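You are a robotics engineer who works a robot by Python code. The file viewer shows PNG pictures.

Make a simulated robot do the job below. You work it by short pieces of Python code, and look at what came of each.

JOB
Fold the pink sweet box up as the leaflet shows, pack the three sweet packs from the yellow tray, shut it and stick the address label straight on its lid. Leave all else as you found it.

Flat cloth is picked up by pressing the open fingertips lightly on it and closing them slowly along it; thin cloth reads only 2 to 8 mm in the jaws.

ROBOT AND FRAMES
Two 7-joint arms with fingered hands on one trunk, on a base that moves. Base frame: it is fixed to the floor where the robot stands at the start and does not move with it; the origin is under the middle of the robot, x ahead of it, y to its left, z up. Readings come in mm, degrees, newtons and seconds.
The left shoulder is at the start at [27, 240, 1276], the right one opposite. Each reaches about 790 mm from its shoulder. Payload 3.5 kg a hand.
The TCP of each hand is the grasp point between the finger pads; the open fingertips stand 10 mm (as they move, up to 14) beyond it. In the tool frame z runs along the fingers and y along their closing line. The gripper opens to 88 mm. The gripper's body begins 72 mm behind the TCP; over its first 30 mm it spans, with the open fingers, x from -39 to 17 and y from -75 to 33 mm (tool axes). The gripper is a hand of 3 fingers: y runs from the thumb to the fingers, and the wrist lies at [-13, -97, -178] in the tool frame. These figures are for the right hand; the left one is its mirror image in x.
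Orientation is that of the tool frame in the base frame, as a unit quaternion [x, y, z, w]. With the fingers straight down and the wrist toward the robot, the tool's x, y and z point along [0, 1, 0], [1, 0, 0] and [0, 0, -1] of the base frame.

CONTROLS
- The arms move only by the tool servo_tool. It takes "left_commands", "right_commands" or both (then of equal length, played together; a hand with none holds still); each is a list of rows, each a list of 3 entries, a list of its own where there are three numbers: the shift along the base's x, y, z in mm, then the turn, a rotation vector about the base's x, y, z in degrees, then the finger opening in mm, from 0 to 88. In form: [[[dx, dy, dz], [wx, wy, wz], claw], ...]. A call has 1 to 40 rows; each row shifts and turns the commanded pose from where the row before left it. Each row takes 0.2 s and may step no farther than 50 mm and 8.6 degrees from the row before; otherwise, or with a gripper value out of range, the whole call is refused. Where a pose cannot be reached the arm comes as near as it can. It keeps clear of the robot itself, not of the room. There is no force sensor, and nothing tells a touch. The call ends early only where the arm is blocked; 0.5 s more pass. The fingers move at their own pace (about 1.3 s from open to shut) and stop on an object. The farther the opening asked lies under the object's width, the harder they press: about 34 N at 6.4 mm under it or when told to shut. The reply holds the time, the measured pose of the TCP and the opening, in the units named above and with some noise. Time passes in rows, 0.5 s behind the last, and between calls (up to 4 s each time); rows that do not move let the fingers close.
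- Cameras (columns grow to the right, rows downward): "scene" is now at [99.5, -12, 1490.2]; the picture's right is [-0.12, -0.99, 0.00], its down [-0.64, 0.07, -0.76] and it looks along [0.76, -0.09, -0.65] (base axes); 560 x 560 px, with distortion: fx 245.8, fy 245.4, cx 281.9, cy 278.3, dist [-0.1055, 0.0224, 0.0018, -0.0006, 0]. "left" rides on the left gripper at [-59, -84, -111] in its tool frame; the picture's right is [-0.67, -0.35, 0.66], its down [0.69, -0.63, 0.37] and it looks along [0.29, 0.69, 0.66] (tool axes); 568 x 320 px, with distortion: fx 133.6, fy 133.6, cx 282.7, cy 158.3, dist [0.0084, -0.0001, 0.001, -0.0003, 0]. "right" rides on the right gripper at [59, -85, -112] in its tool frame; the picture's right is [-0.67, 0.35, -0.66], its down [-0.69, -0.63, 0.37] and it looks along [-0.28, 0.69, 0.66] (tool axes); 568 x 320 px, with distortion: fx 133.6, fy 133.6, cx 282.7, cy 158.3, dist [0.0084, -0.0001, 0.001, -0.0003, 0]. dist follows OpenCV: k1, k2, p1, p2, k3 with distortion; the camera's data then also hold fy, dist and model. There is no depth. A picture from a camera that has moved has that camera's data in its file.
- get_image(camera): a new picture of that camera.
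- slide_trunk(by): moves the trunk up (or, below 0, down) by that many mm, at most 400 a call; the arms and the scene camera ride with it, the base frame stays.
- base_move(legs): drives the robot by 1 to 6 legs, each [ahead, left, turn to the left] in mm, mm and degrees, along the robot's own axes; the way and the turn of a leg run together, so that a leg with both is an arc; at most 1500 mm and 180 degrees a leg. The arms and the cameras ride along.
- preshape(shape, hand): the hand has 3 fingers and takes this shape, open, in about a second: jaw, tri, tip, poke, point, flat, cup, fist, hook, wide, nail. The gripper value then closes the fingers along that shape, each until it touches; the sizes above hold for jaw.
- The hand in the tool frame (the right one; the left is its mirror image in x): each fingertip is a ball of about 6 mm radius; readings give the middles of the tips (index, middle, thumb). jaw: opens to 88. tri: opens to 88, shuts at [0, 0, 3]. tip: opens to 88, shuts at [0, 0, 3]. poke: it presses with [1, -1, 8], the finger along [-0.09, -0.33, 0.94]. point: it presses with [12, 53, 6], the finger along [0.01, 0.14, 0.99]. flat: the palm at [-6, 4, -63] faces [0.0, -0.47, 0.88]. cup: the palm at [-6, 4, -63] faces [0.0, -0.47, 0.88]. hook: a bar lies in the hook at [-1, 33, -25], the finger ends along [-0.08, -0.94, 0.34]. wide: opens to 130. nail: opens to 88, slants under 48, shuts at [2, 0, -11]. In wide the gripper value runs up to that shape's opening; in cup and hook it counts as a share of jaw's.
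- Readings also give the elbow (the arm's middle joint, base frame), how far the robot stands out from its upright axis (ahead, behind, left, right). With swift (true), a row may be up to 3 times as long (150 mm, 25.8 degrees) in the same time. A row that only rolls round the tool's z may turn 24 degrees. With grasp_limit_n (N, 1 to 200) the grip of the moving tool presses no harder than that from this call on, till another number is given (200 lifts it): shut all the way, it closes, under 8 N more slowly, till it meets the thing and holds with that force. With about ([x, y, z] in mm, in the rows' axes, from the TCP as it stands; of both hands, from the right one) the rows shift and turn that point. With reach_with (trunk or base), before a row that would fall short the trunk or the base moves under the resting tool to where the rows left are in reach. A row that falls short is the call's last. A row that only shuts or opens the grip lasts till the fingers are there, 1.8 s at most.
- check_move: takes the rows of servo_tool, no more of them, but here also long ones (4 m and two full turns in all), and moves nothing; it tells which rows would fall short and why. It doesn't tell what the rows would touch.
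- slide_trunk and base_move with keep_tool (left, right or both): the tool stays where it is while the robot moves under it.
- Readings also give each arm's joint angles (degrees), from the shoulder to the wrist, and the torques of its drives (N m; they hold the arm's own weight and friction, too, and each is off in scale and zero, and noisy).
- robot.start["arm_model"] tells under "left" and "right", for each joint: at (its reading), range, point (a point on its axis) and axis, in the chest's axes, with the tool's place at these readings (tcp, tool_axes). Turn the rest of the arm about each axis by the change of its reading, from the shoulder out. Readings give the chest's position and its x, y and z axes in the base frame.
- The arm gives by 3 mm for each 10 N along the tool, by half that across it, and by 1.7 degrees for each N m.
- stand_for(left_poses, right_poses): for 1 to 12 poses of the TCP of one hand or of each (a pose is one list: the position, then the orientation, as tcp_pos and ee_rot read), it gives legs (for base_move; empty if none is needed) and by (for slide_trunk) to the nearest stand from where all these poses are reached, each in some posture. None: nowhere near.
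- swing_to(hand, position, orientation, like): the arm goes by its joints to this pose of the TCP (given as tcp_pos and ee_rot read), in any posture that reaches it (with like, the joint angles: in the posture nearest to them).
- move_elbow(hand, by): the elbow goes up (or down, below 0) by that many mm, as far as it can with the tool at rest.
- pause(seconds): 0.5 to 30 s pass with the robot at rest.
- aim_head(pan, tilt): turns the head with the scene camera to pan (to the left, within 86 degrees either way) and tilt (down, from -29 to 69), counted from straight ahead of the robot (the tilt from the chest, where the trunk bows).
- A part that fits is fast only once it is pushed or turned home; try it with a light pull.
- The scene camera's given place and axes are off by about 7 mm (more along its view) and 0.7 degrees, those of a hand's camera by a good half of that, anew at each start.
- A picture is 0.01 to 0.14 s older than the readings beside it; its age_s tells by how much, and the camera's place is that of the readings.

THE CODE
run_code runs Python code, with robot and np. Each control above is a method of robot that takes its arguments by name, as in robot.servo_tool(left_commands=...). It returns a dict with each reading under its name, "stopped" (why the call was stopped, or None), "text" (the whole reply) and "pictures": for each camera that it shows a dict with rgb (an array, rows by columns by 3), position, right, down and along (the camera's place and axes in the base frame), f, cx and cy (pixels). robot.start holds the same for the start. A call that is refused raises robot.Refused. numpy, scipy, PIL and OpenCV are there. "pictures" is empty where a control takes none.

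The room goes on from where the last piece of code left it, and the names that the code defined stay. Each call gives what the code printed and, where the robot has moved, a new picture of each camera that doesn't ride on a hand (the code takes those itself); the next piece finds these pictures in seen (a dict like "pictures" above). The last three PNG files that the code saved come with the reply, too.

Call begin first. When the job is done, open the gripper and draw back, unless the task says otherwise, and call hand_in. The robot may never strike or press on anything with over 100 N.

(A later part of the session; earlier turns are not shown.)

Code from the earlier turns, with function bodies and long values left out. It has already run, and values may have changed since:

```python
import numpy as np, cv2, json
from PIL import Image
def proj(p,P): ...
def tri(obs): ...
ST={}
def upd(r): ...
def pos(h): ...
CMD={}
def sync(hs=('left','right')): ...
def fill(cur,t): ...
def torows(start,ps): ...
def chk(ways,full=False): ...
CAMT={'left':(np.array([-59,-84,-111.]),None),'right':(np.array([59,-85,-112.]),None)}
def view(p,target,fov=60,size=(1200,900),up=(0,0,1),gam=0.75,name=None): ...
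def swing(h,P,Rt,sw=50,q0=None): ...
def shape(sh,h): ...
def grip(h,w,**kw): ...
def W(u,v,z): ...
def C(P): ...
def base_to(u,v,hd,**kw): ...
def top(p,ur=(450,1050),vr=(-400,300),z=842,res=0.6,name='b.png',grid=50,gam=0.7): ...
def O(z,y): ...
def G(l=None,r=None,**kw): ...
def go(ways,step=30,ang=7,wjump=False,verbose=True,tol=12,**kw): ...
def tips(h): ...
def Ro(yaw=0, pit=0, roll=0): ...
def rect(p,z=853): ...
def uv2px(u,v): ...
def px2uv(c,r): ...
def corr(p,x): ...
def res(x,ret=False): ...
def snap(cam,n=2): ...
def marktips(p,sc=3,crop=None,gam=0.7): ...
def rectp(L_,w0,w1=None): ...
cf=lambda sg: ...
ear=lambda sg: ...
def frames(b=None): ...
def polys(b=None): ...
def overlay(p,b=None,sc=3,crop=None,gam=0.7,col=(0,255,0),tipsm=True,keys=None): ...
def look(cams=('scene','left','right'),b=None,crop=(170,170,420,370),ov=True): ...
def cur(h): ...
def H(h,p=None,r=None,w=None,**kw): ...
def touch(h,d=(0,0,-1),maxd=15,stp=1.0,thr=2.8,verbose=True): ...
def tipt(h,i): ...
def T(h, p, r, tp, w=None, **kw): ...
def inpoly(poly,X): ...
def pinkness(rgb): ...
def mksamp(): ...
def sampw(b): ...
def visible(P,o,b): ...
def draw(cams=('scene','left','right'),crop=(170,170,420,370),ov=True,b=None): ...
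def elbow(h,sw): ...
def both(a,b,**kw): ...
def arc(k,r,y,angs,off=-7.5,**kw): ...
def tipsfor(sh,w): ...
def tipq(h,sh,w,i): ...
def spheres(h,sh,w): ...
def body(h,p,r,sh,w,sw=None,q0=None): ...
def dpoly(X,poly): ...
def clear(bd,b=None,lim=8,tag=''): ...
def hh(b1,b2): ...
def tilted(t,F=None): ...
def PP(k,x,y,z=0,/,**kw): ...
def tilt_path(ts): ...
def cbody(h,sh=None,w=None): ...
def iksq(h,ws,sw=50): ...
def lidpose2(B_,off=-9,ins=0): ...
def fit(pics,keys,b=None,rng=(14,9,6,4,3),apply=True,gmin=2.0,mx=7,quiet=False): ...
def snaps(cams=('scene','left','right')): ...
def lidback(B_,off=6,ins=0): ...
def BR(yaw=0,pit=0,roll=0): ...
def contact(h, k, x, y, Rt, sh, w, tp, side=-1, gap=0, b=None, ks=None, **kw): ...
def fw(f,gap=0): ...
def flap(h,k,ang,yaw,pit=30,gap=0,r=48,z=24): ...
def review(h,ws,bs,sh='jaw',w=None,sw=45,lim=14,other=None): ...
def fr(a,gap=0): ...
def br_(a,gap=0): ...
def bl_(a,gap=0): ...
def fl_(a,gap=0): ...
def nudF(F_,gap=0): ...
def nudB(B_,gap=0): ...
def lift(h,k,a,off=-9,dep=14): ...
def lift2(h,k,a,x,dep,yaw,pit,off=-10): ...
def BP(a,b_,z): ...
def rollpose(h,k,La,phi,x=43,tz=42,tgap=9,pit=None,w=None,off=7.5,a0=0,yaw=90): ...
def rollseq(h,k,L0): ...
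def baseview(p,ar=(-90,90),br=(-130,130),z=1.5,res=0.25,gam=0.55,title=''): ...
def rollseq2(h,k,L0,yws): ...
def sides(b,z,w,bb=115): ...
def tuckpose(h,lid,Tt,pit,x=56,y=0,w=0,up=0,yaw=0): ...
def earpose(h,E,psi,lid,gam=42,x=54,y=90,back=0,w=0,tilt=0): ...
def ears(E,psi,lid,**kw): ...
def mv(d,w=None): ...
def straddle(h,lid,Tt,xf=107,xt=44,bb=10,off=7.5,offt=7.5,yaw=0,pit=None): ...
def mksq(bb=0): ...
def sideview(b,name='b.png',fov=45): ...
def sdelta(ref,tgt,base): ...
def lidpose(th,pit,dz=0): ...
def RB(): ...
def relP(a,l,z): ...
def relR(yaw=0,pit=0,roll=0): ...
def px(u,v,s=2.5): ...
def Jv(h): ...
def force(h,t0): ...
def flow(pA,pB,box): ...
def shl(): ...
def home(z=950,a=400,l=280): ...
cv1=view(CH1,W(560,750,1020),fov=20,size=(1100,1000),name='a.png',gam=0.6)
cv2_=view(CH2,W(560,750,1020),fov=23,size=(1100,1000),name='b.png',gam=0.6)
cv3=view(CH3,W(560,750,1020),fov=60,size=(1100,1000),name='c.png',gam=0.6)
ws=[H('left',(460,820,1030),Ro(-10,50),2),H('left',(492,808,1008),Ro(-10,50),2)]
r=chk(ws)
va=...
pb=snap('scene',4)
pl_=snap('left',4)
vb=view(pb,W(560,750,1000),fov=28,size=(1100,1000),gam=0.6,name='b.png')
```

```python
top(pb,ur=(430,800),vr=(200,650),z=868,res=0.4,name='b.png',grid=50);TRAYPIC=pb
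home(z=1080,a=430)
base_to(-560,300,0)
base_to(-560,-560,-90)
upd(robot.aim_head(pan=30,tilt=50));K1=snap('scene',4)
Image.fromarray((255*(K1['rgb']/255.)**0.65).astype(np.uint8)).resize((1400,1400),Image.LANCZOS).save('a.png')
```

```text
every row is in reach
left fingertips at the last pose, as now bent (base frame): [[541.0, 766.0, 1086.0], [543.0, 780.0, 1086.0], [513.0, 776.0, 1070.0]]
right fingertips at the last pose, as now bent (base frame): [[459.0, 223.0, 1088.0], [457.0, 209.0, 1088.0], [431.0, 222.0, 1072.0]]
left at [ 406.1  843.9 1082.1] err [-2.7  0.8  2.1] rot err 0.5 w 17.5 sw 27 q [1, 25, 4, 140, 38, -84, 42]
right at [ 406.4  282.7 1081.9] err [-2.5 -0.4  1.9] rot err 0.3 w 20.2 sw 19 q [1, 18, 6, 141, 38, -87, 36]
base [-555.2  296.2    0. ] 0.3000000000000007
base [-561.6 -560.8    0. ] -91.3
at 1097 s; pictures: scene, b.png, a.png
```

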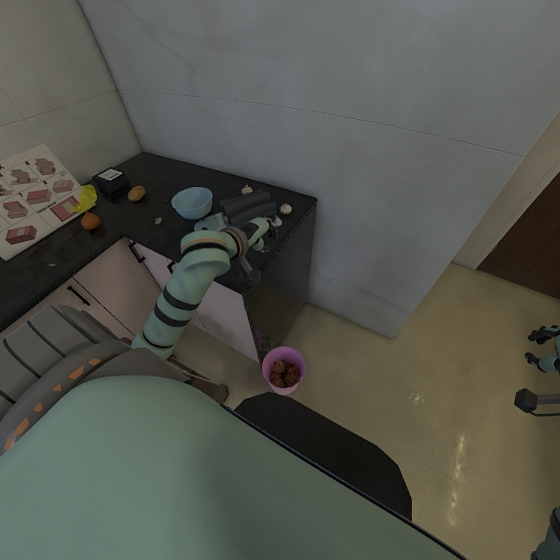

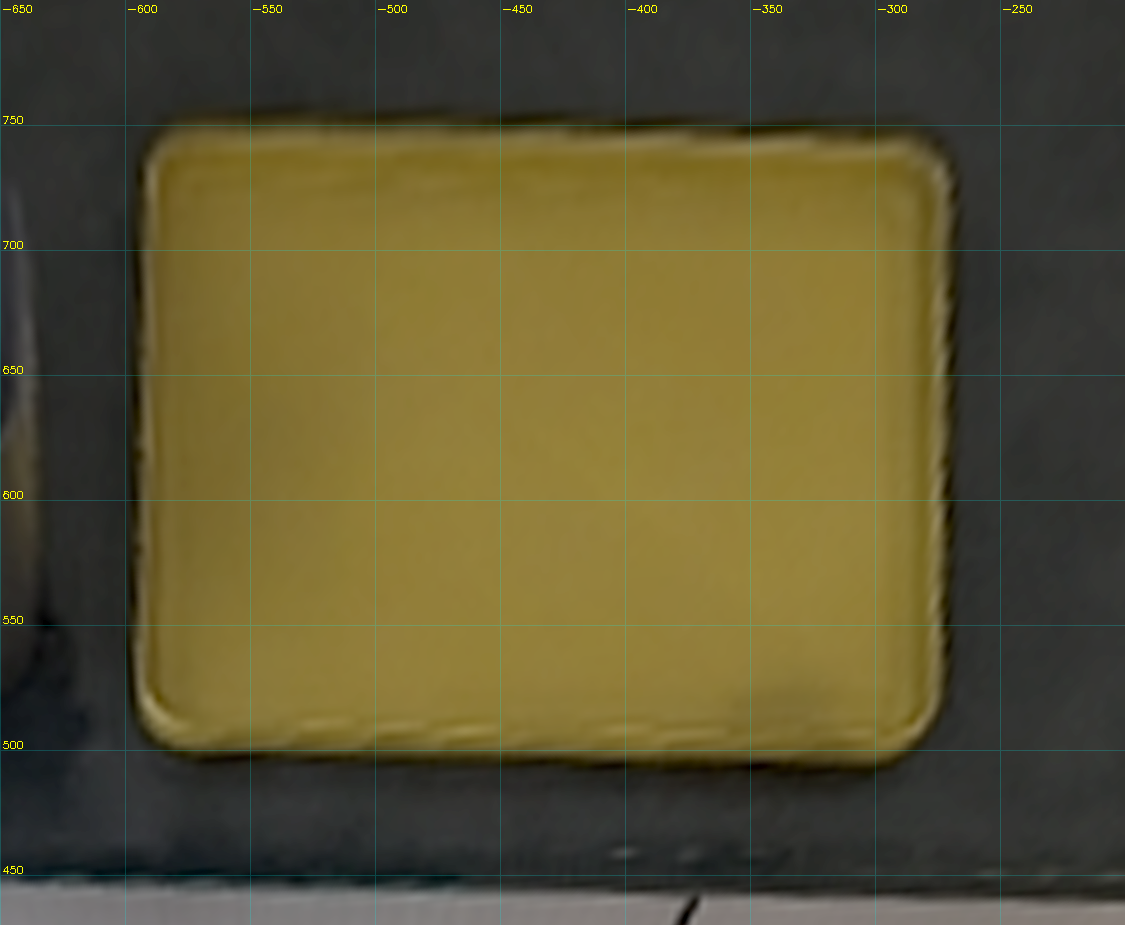

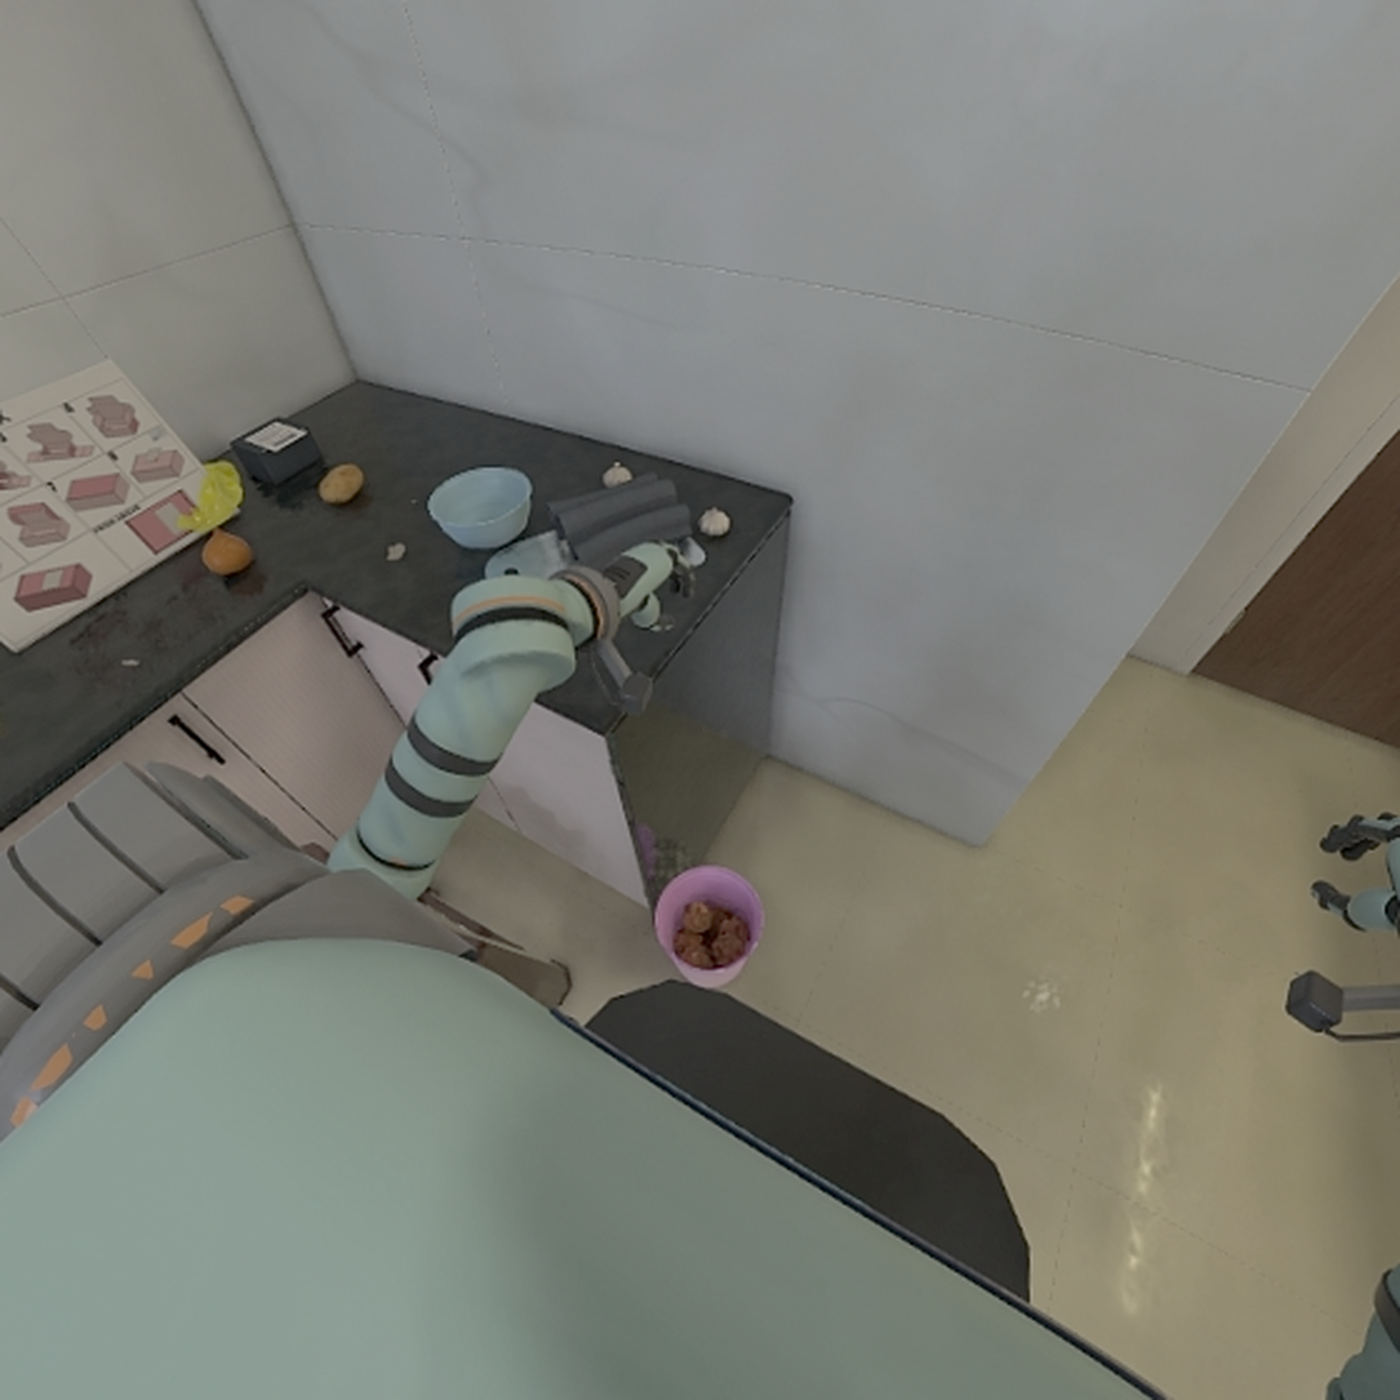

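```python
print(CAMT)
def camlook(h,campos,target,upv=None,yaw=None):
    pass
ws=[H('left',(-200,-760,900),Ro(-90,-25),20)]
r=chk(ws)
if 'short' not in r['text']:
    go([H('left',(-250,-850,1000),Ro(-90,10),20)]+ws)
    K2=snap('left',4)
    Image.fromarray((255*(K2['rgb']/255.)**0.65).astype(np.uint8)).resize((1420,800),Image.LANCZOS).save('a.png')
    top(K2,ur=(-900,200),vr=(-1200,-200),z=0,res=1,name='b.png',grid=100,gam=0.6);print(C(K2['position']))
```

```text
{'left': (array([ -58.9,  -84.1, -110.1]), array([[-0.7,  0.7,  0.3],
       [-0.3, -0.6,  0.7],
       [ 0.7,  0.4,  0.7]])), 'right': (array([  59. ,  -84.3, -112.4]), array([[-0.7, -0.7, -0.3],
       [ 0.4, -0.6,  0.7],
       [-0.7,  0.4,  0.7]]))}
every row is in reach
left fingertips at the last pose, as now bent (base frame): [[-318.0, -733.0, 889.0], [-305.0, -736.0, 889.0], [-309.0, -705.0, 904.0]]
TEXT: ['left hand out of reach, approached as far as the arm can: row 2 (row 2: joint 4 at its end (1 is at the shoulder); short by 10.0 mm and 1.0 degrees)']
FAIL left at [-275.7 -952.  1058.3] err [ -75.7 -192.   158.3] rot err 49.5
Traceback (most recent call last):
  File "code196", line 7, in <module>
    go([H('left',(-250,-850,1000),Ro(-90,10),20)]+ws)
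    ~~^^^^^^^^^^^^^^^^^^^^^^^^^^^^^^^^^^^^^^^^^^^^^^^
  File "code21", line 23, in go
    sync(pl.keys()); raise RuntimeError('move failed')
                     ^^^^^^^^^^^^^^^^^^^^^^^^^^^^^^^^^
RuntimeError: move failed
at 1098 s; pictures: scene
```

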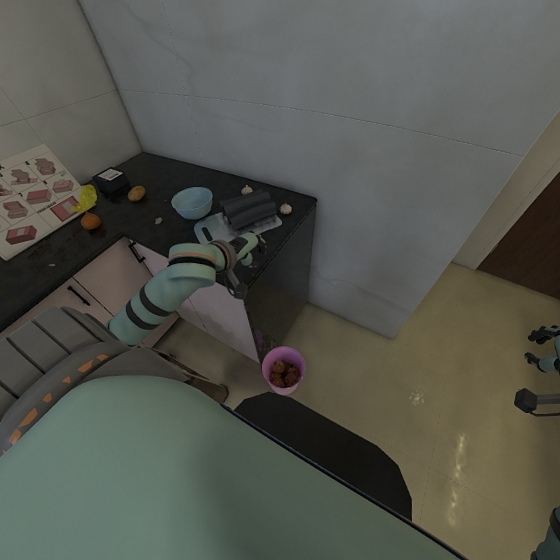

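```python
def gc(ws,quiet=True,**kw):
    if isinstance(ws,dict): ws=[ws]
    hs=[h for h in('left','right') if any(h in w for w in ws)]
    cur_={h:list(CMD[h]) for h in hs};ps={h:[] for h in hs}
    for w in ws:
        for h in hs:
            cur_[h]=fill(cur_[h],w.get(h));ps[h].append(cur_[h])
    r=robot.check_move(**{h+'_commands':torows(CMD[h],ps[h]) for h in hs})
    if 'short' in r['text']:
        print(r['text']);raise RuntimeError('check failed, not moved')
    return go(ws,**kw)
gc([H('left',(-200,-860,1000),Ro(-90,20),20),H('left',(-200,-760,880),Ro(-90,-25),20)])
K2=snap('left',4)
Image.fromarray((255*(K2['rgb']/255.)**0.65).astype(np.uint8)).resize((1420,800),Image.LANCZOS).save('a.png')
top(K2,ur=(-900,200),vr=(-1200,-200),z=0,res=1,name='b.png',grid=100,gam=0.6);print(C(K2['position']))
```

```text
left hand would fall short: row 1 (row 1: joint 4 at its end (1 is at the shoulder); short by 122.0 mm and 4.0 degrees; another posture of the arm reaches the last pose; with reach_with the robot looks for a place from which the rows are in reach)
left fingertips at the last pose, as now bent (base frame): [[-318.0, -735.0, 869.0], [-304.0, -737.0, 869.0], [-309.0, -706.0, 884.0]]
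Traceback (most recent call last):
  File "code197", line 12, in <module>
    gc([H('left',(-200,-860,1000),Ro(-90,20),20),H('left',(-200,-760,880),Ro(-90,-25),20)])
    ~~^^^^^^^^^^^^^^^^^^^^^^^^^^^^^^^^^^^^^^^^^^^^^^^^^^^^^^^^^^^^^^^^^^^^^^^^^^^^^^^^^^^^^
  File "code197", line 10, in gc
    print(r['text']);raise RuntimeError('check failed, not moved')
                     ^^^^^^^^^^^^^^^^^^^^^^^^^^^^^^^^^^^^^^^^^^^^^
RuntimeError: check failed, not moved
at 1098 s; pictures: scene
```

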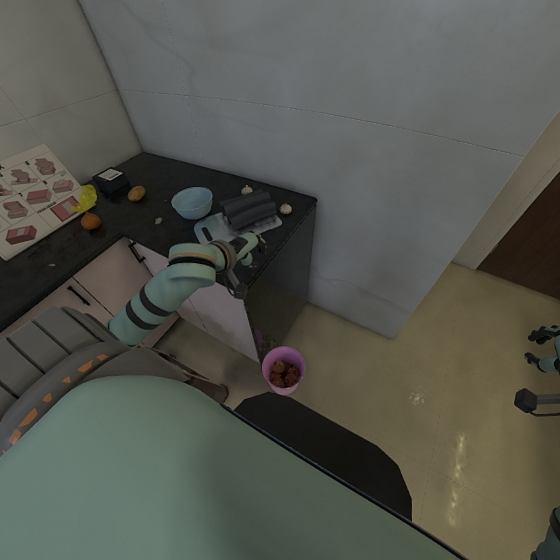

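```python
gc([H('left',(-290,-900,950),Ro(-90,20),20),H('left',(-210,-740,800),Ro(-90,-20),20)])
K2=snap('left',4)
Image.fromarray((255*(K2['rgb']/255.)**0.65).astype(np.uint8)).resize((1420,800),Image.LANCZOS).save('a.png')
top(K2,ur=(-900,200),vr=(-1200,-200),z=0,res=1,name='b.png',grid=100,gam=0.6);print(C(K2['position']))
```

```text
left at [-211.9 -740.6  797.4] err [-1.9 -0.6 -2.6] rot err 0.4 w 17.5 sw 78 q [-32, 48, -12, 122, 45, -69, 46]
[-276.3 -694.6  942.3]
at 1102 s; pictures: scene, a.png, b.png
```

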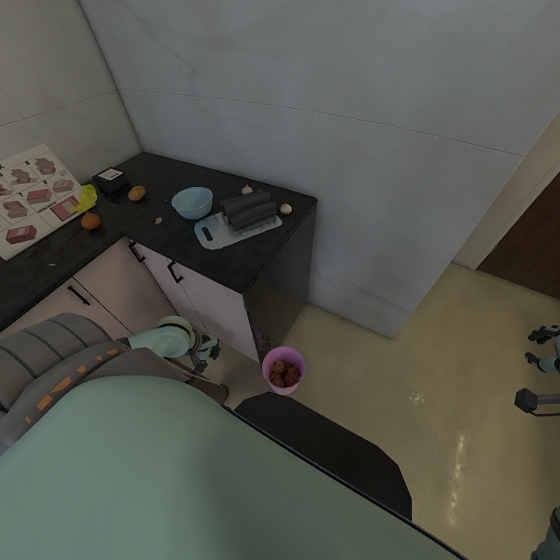

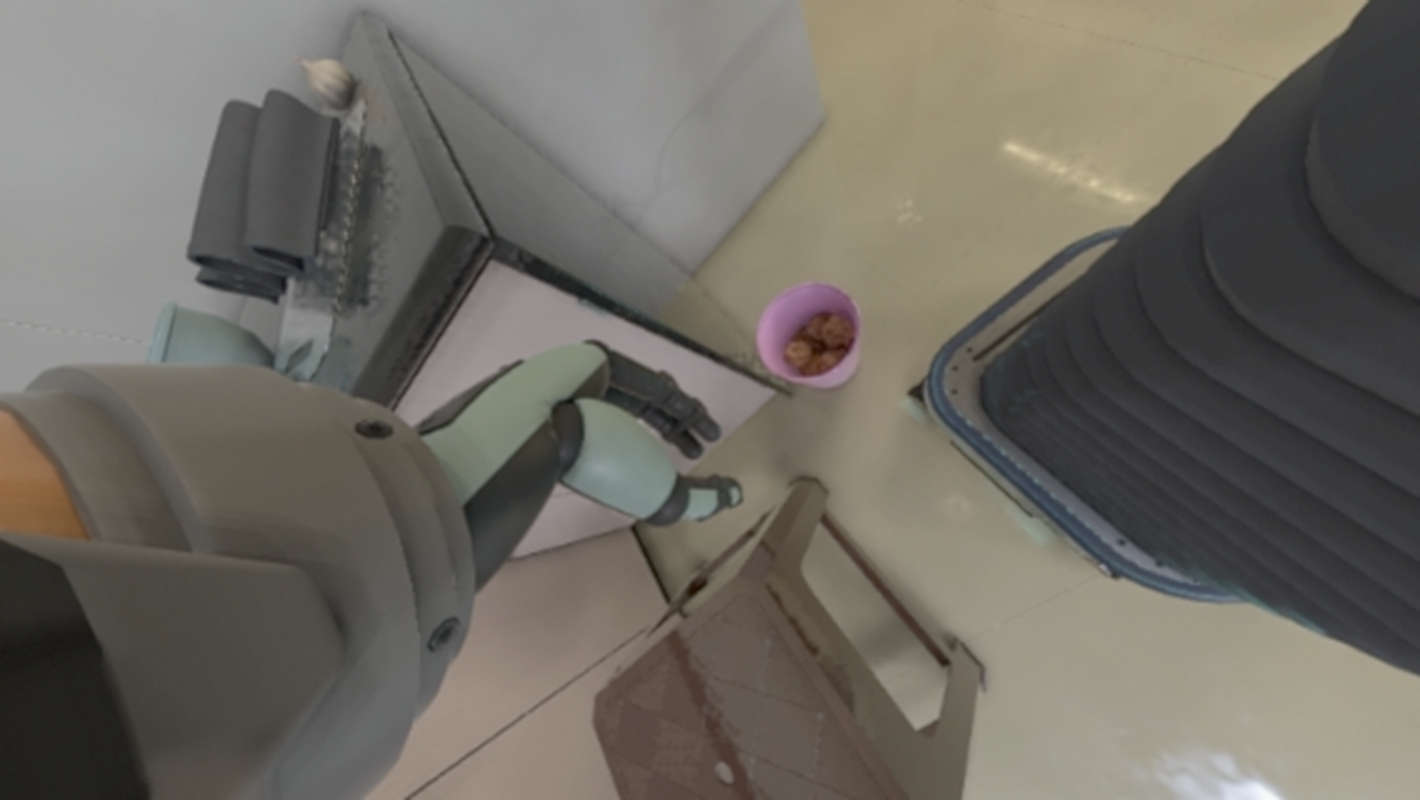

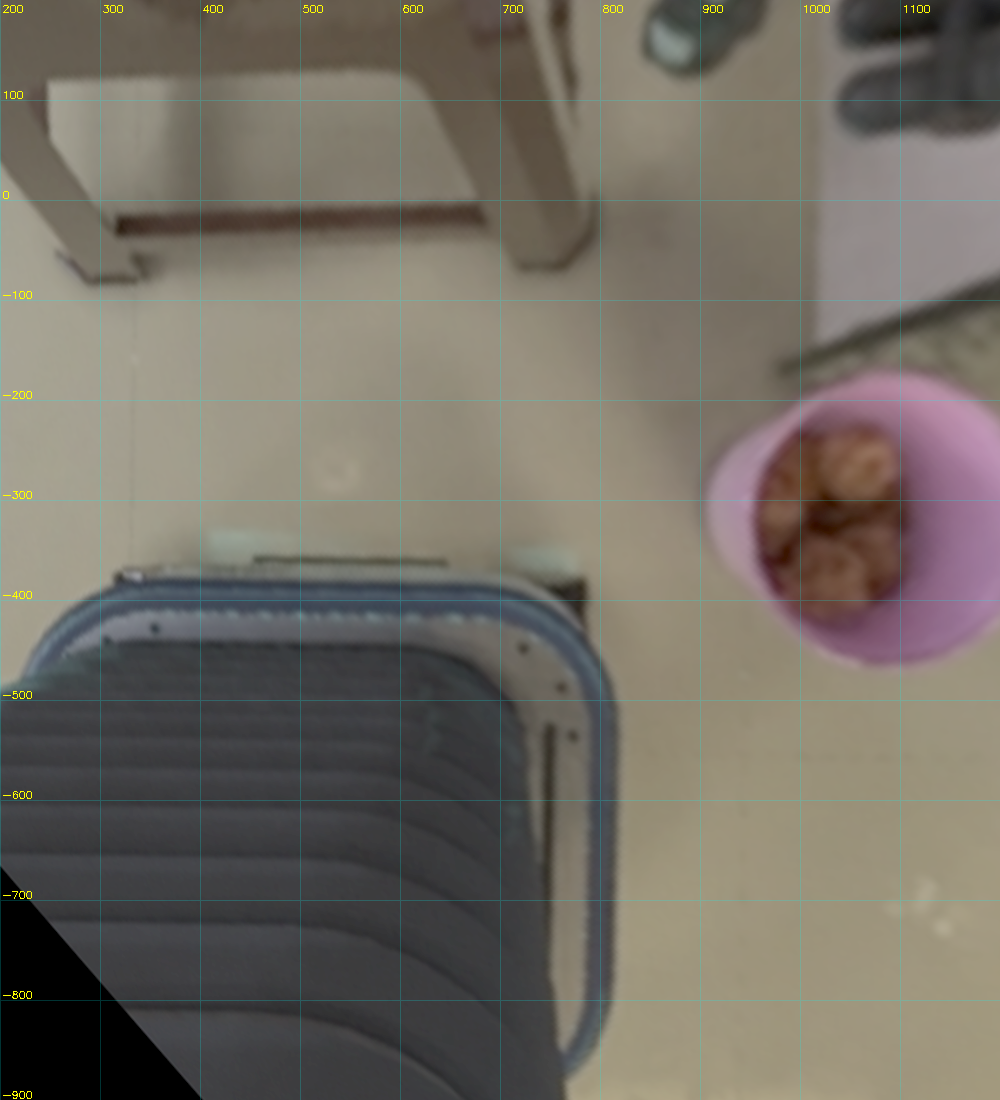

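```python
base_to(-335,-600,-90)
K2=snap('left',4)
top(K2,ur=(-700,200),vr=(-1200,-200),z=0,res=1,name='b.png',grid=100,gam=0.6);print(C(K2['position']))
Image.fromarray((255*(K2['rgb']/255.)**0.65).astype(np.uint8)).resize((1420,800),Image.LANCZOS).save('a.png')
```

```text
base [-329.6 -599.6    0. ] -90.0
[ -43.5 -729.6  940.5]
at 1104 s; pictures: scene, b.png, a.png
```

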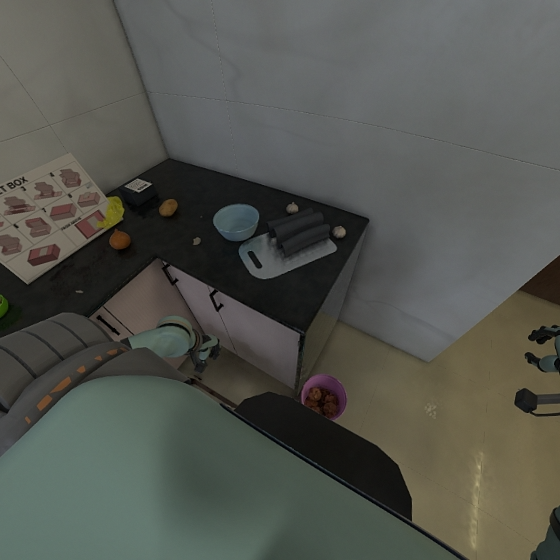

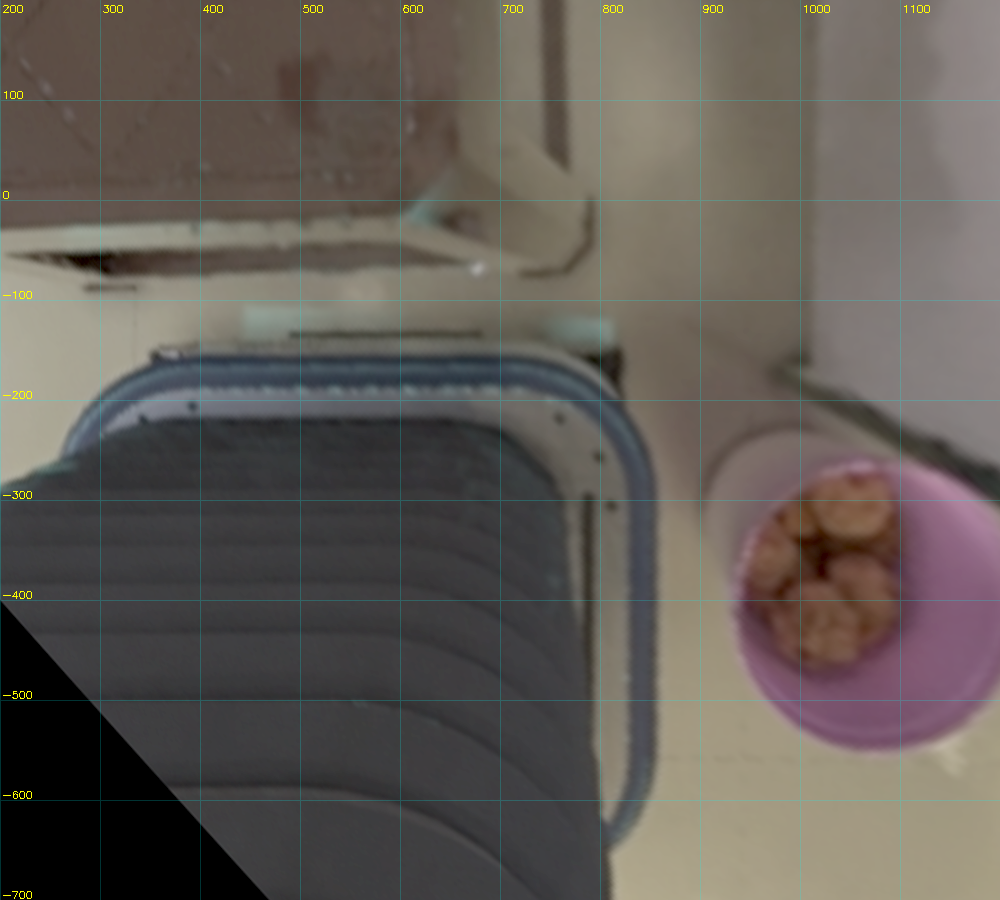

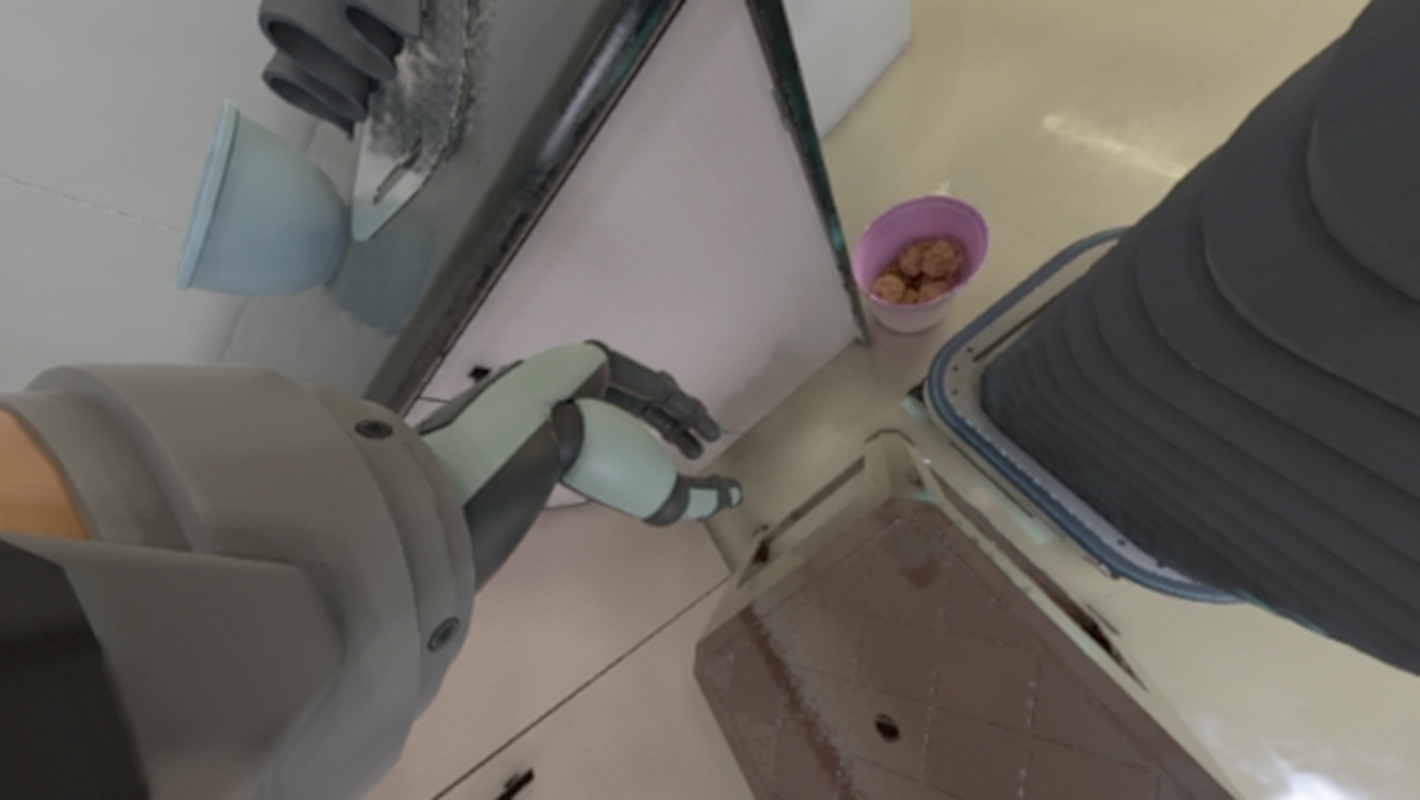

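```python
gc([H('left',(120,-760,900),Ro(-60,5),20),H('left',(300,-850,1040),Ro(-35,30),20),H('left',(520,-1030,1030),Ro(-28,45),20)],step=35)
K3=snap('left',6);print(C(K3['position']))
upd(robot.aim_head(pan=58,tilt=32));K4=snap('scene',6)
k3=view(K3,W(780,-1200,910),fov=40,size=(1300,1000),name='a.png',gam=0.55)
k4=view(K4,W(780,-1200,910),fov=16,size=(1300,1000),name='b.png',gam=0.55)
Image.fromarray((255*(K3['rgb']/255.)**0.65).astype(np.uint8)).resize((1420,800),Image.LANCZOS).save('c.png')
```

```text
left at [  519.4 -1030.4  1032.2] err [-0.6 -0.4  2.2] rot err 0.1 w 17.5 sw 38 q [20, 52, 23, 44, -28, -24, 78]
[  357.9 -1020.8  1049.9]
at 1111 s; pictures: scene, a.png, b.png, c.png
```

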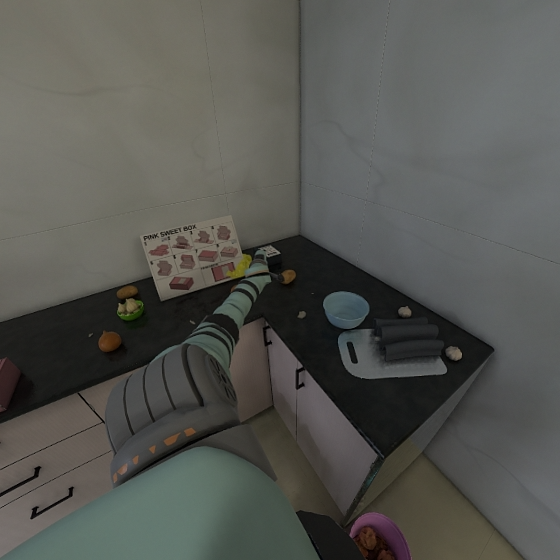

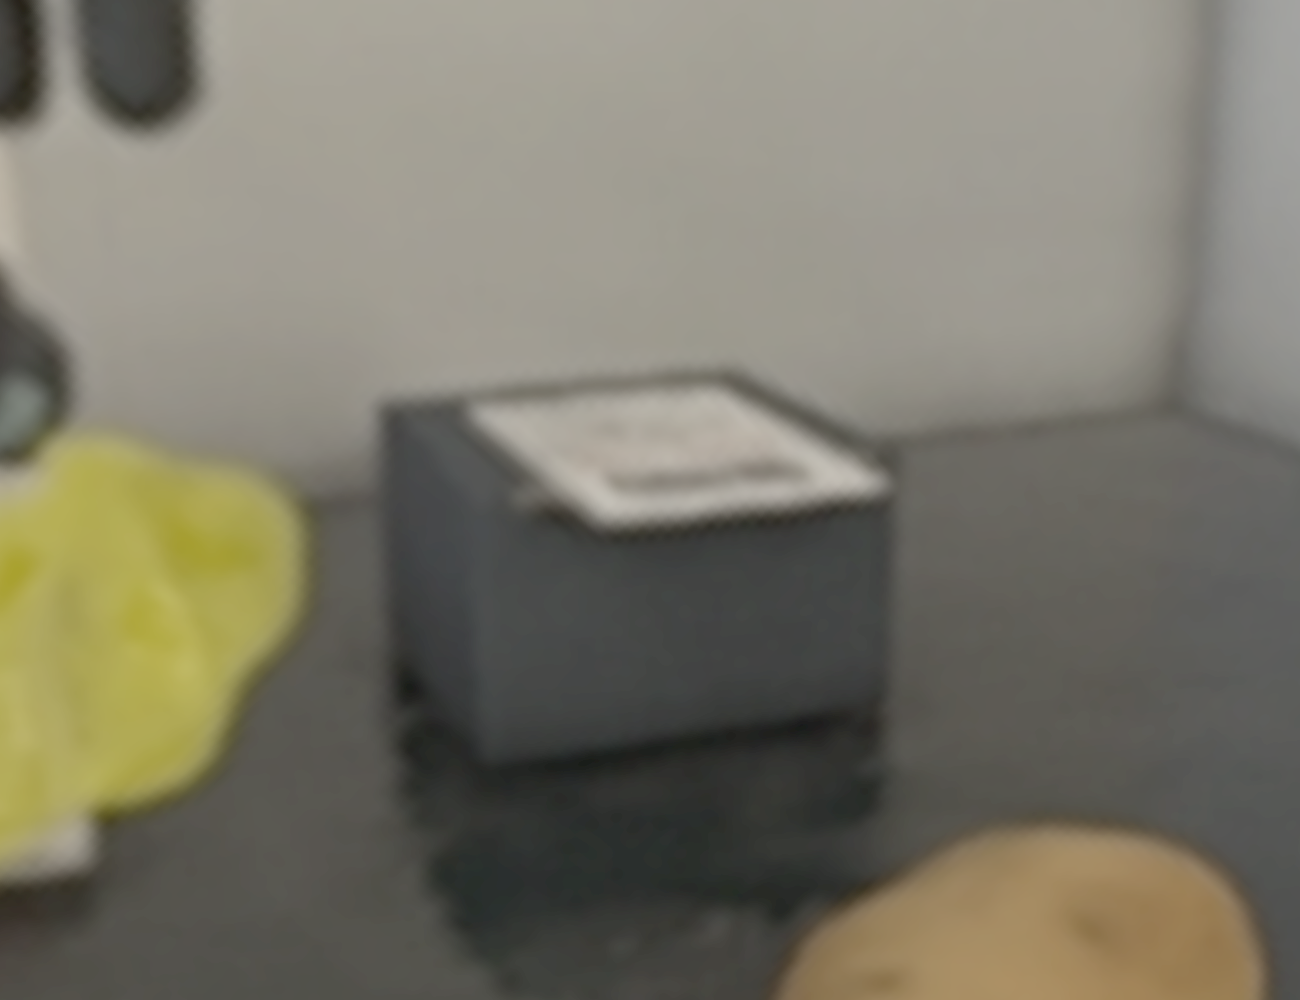

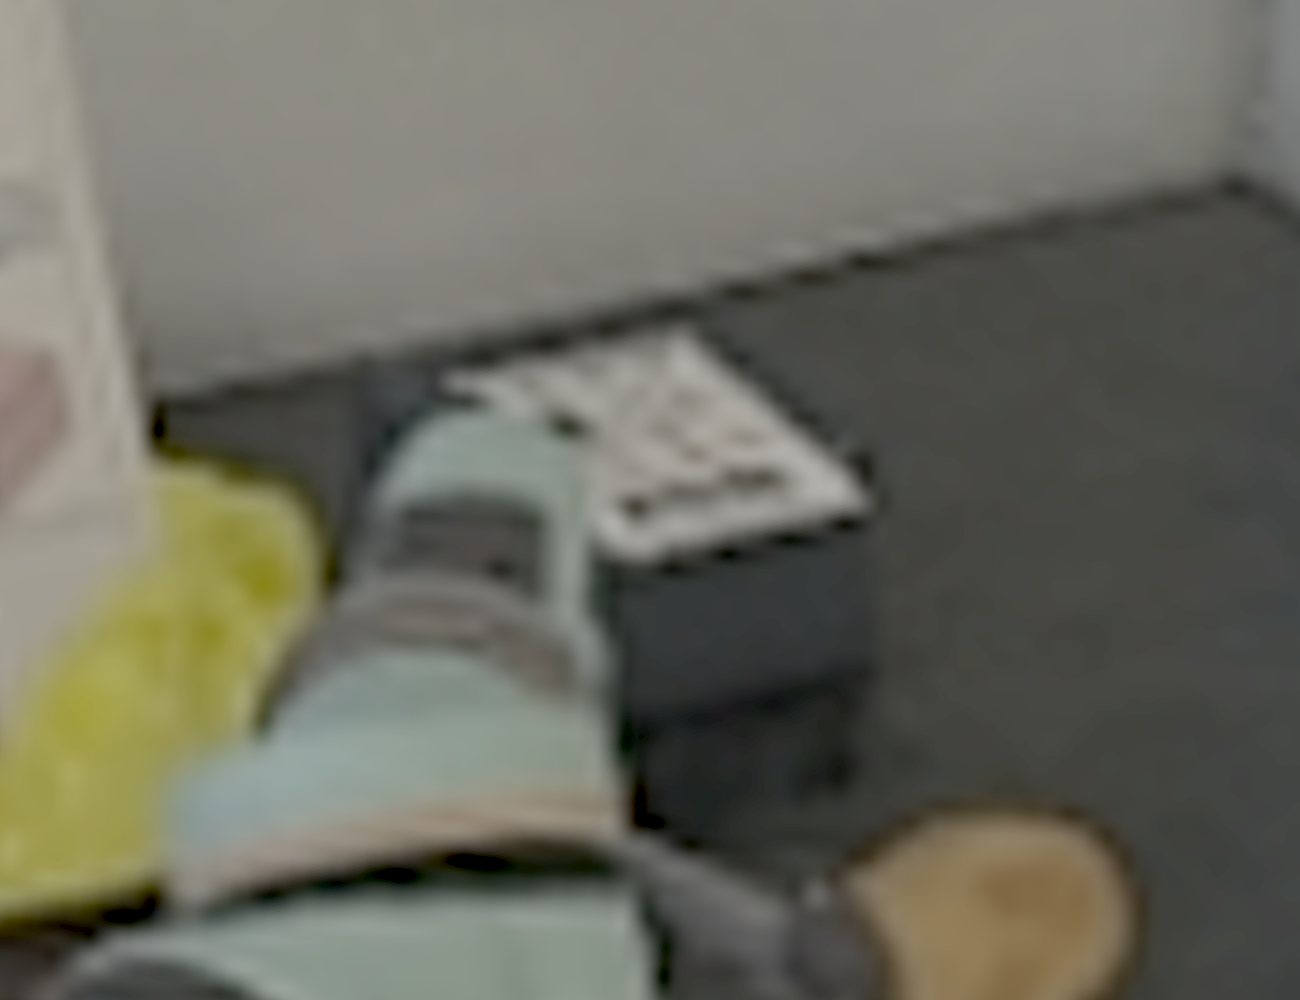

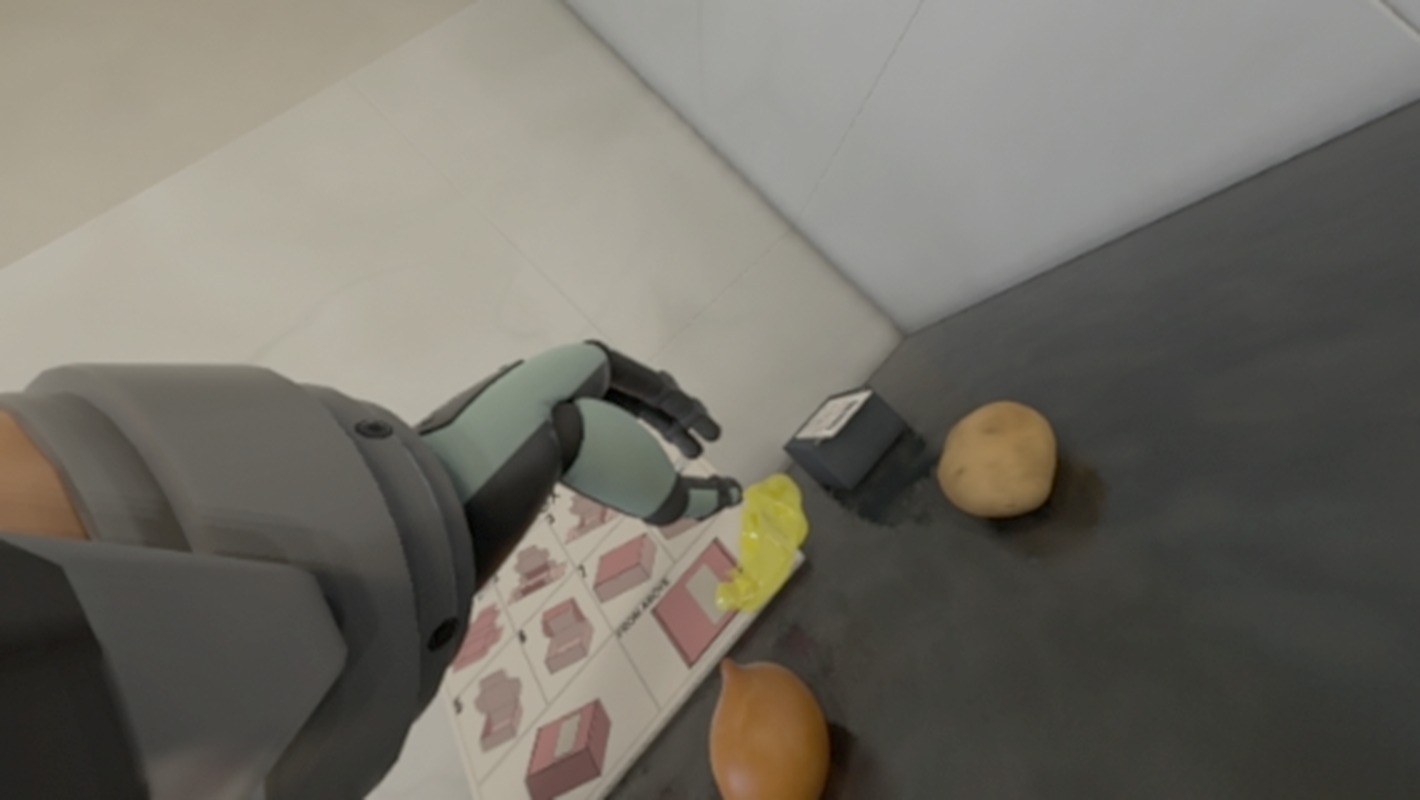

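```python
upd(robot.slide_trunk(by=-130,keep_tool='left'));sync();shl()
gc([H('left',(500,-1180,1060),Ro(-5,35),20)],step=25)
K5=snap('left',6);print(C(K5['position']))
k5=view(K5,W(780,-1200,910),fov=40,size=(1300,1000),name='a.png',gam=0.55)
gc([H('left',(480,-1080,1000),Ro(-25,50),20),H('left',(470,-1060,950),Ro(-28,62),20)],step=20)
K6=snap('left',6);print(C(K6['position']))
k6=view(K6,W(780,-1200,910),fov=40,size=(1300,1000),name='b.png',gam=0.55)
k6w=view(K6,W(700,-1120,910),fov=90,size=(1400,800),name='c.png',gam=0.6)
```

```text
travel [-221.0, 234.0] chest [  14.    2. 1146.] shoulders [[52.0, 241.0, 1142.0], [52.0, -237.0, 1142.0]] bow 8.3 out [464.0, 255.0, 877.0, 416.0]
left hand would fall short: row 1 (row 1: the arm is stretched; short by 42.0 mm and 7.0 degrees; no clear posture reaches the last pose from here; it does with the base 71.0 mm ahead and 71.0 to the left; with reach_with the robot looks for a place from which the rows are in reach)
left fingertips at the last pose, as now bent (base frame): [[334.0, -1249.0, 1065.0], [337.0, -1236.0, 1065.0], [308.0, -1238.0, 1047.0]]
Traceback (most recent call last):
  File "code201", line 2, in <module>
    gc([H('left',(500,-1180,1060),Ro(-5,35),20)],step=25)
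    ~~^^^^^^^^^^^^^^^^^^^^^^^^^^^^^^^^^^^^^^^^^^^^^^^^^^^
  File "code197", line 10, in gc
    print(r['text']);raise RuntimeError('check failed, not moved')
                     ^^^^^^^^^^^^^^^^^^^^^^^^^^^^^^^^^^^^^^^^^^^^^
RuntimeError: check failed, not moved
at 1114 s; pictures: scene
```

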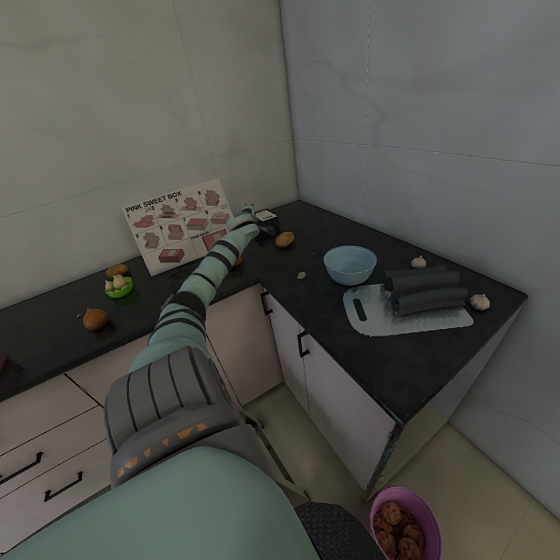

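```python
gc([H('left',(450,-1150,1070),Ro(-30,35),20)],step=25)
K5=snap('left',6);print(C(K5['position']))
k5=view(K5,W(780,-1200,910),fov=40,size=(1300,1000),name='a.png',gam=0.55)
gc([H('left',(490,-1060,1000),Ro(-30,48),20),H('left',(520,-1040,935),Ro(-32,55),20)],step=20)
K6=snap('left',6);print(C(K6['position']))
k6=view(K6,W(780,-1200,910),fov=40,size=(1300,1000),name='b.png',gam=0.55)
k6w=view(K6,W(700,-1120,910),fov=90,size=(1400,800),name='c.png',gam=0.6)
```

```text
left at [  450.  -1150.2  1067.7] err [-0.  -0.2 -2.3] rot err 0.4 w 17.5 sw 42 q [42, 65, 12, 57, 20, -62, 58]
[  292.5 -1134.7  1111.9]
left at [  520.3 -1040.5   933.8] err [ 0.3 -0.5 -1.2] rot err 0.3 w 17.5 sw 39 q [15, 51, 32, 55, -44, -19, 90]
[  358.2 -1016.7   927.2]
at 1119 s; pictures: scene, a.png, b.png, c.png
```

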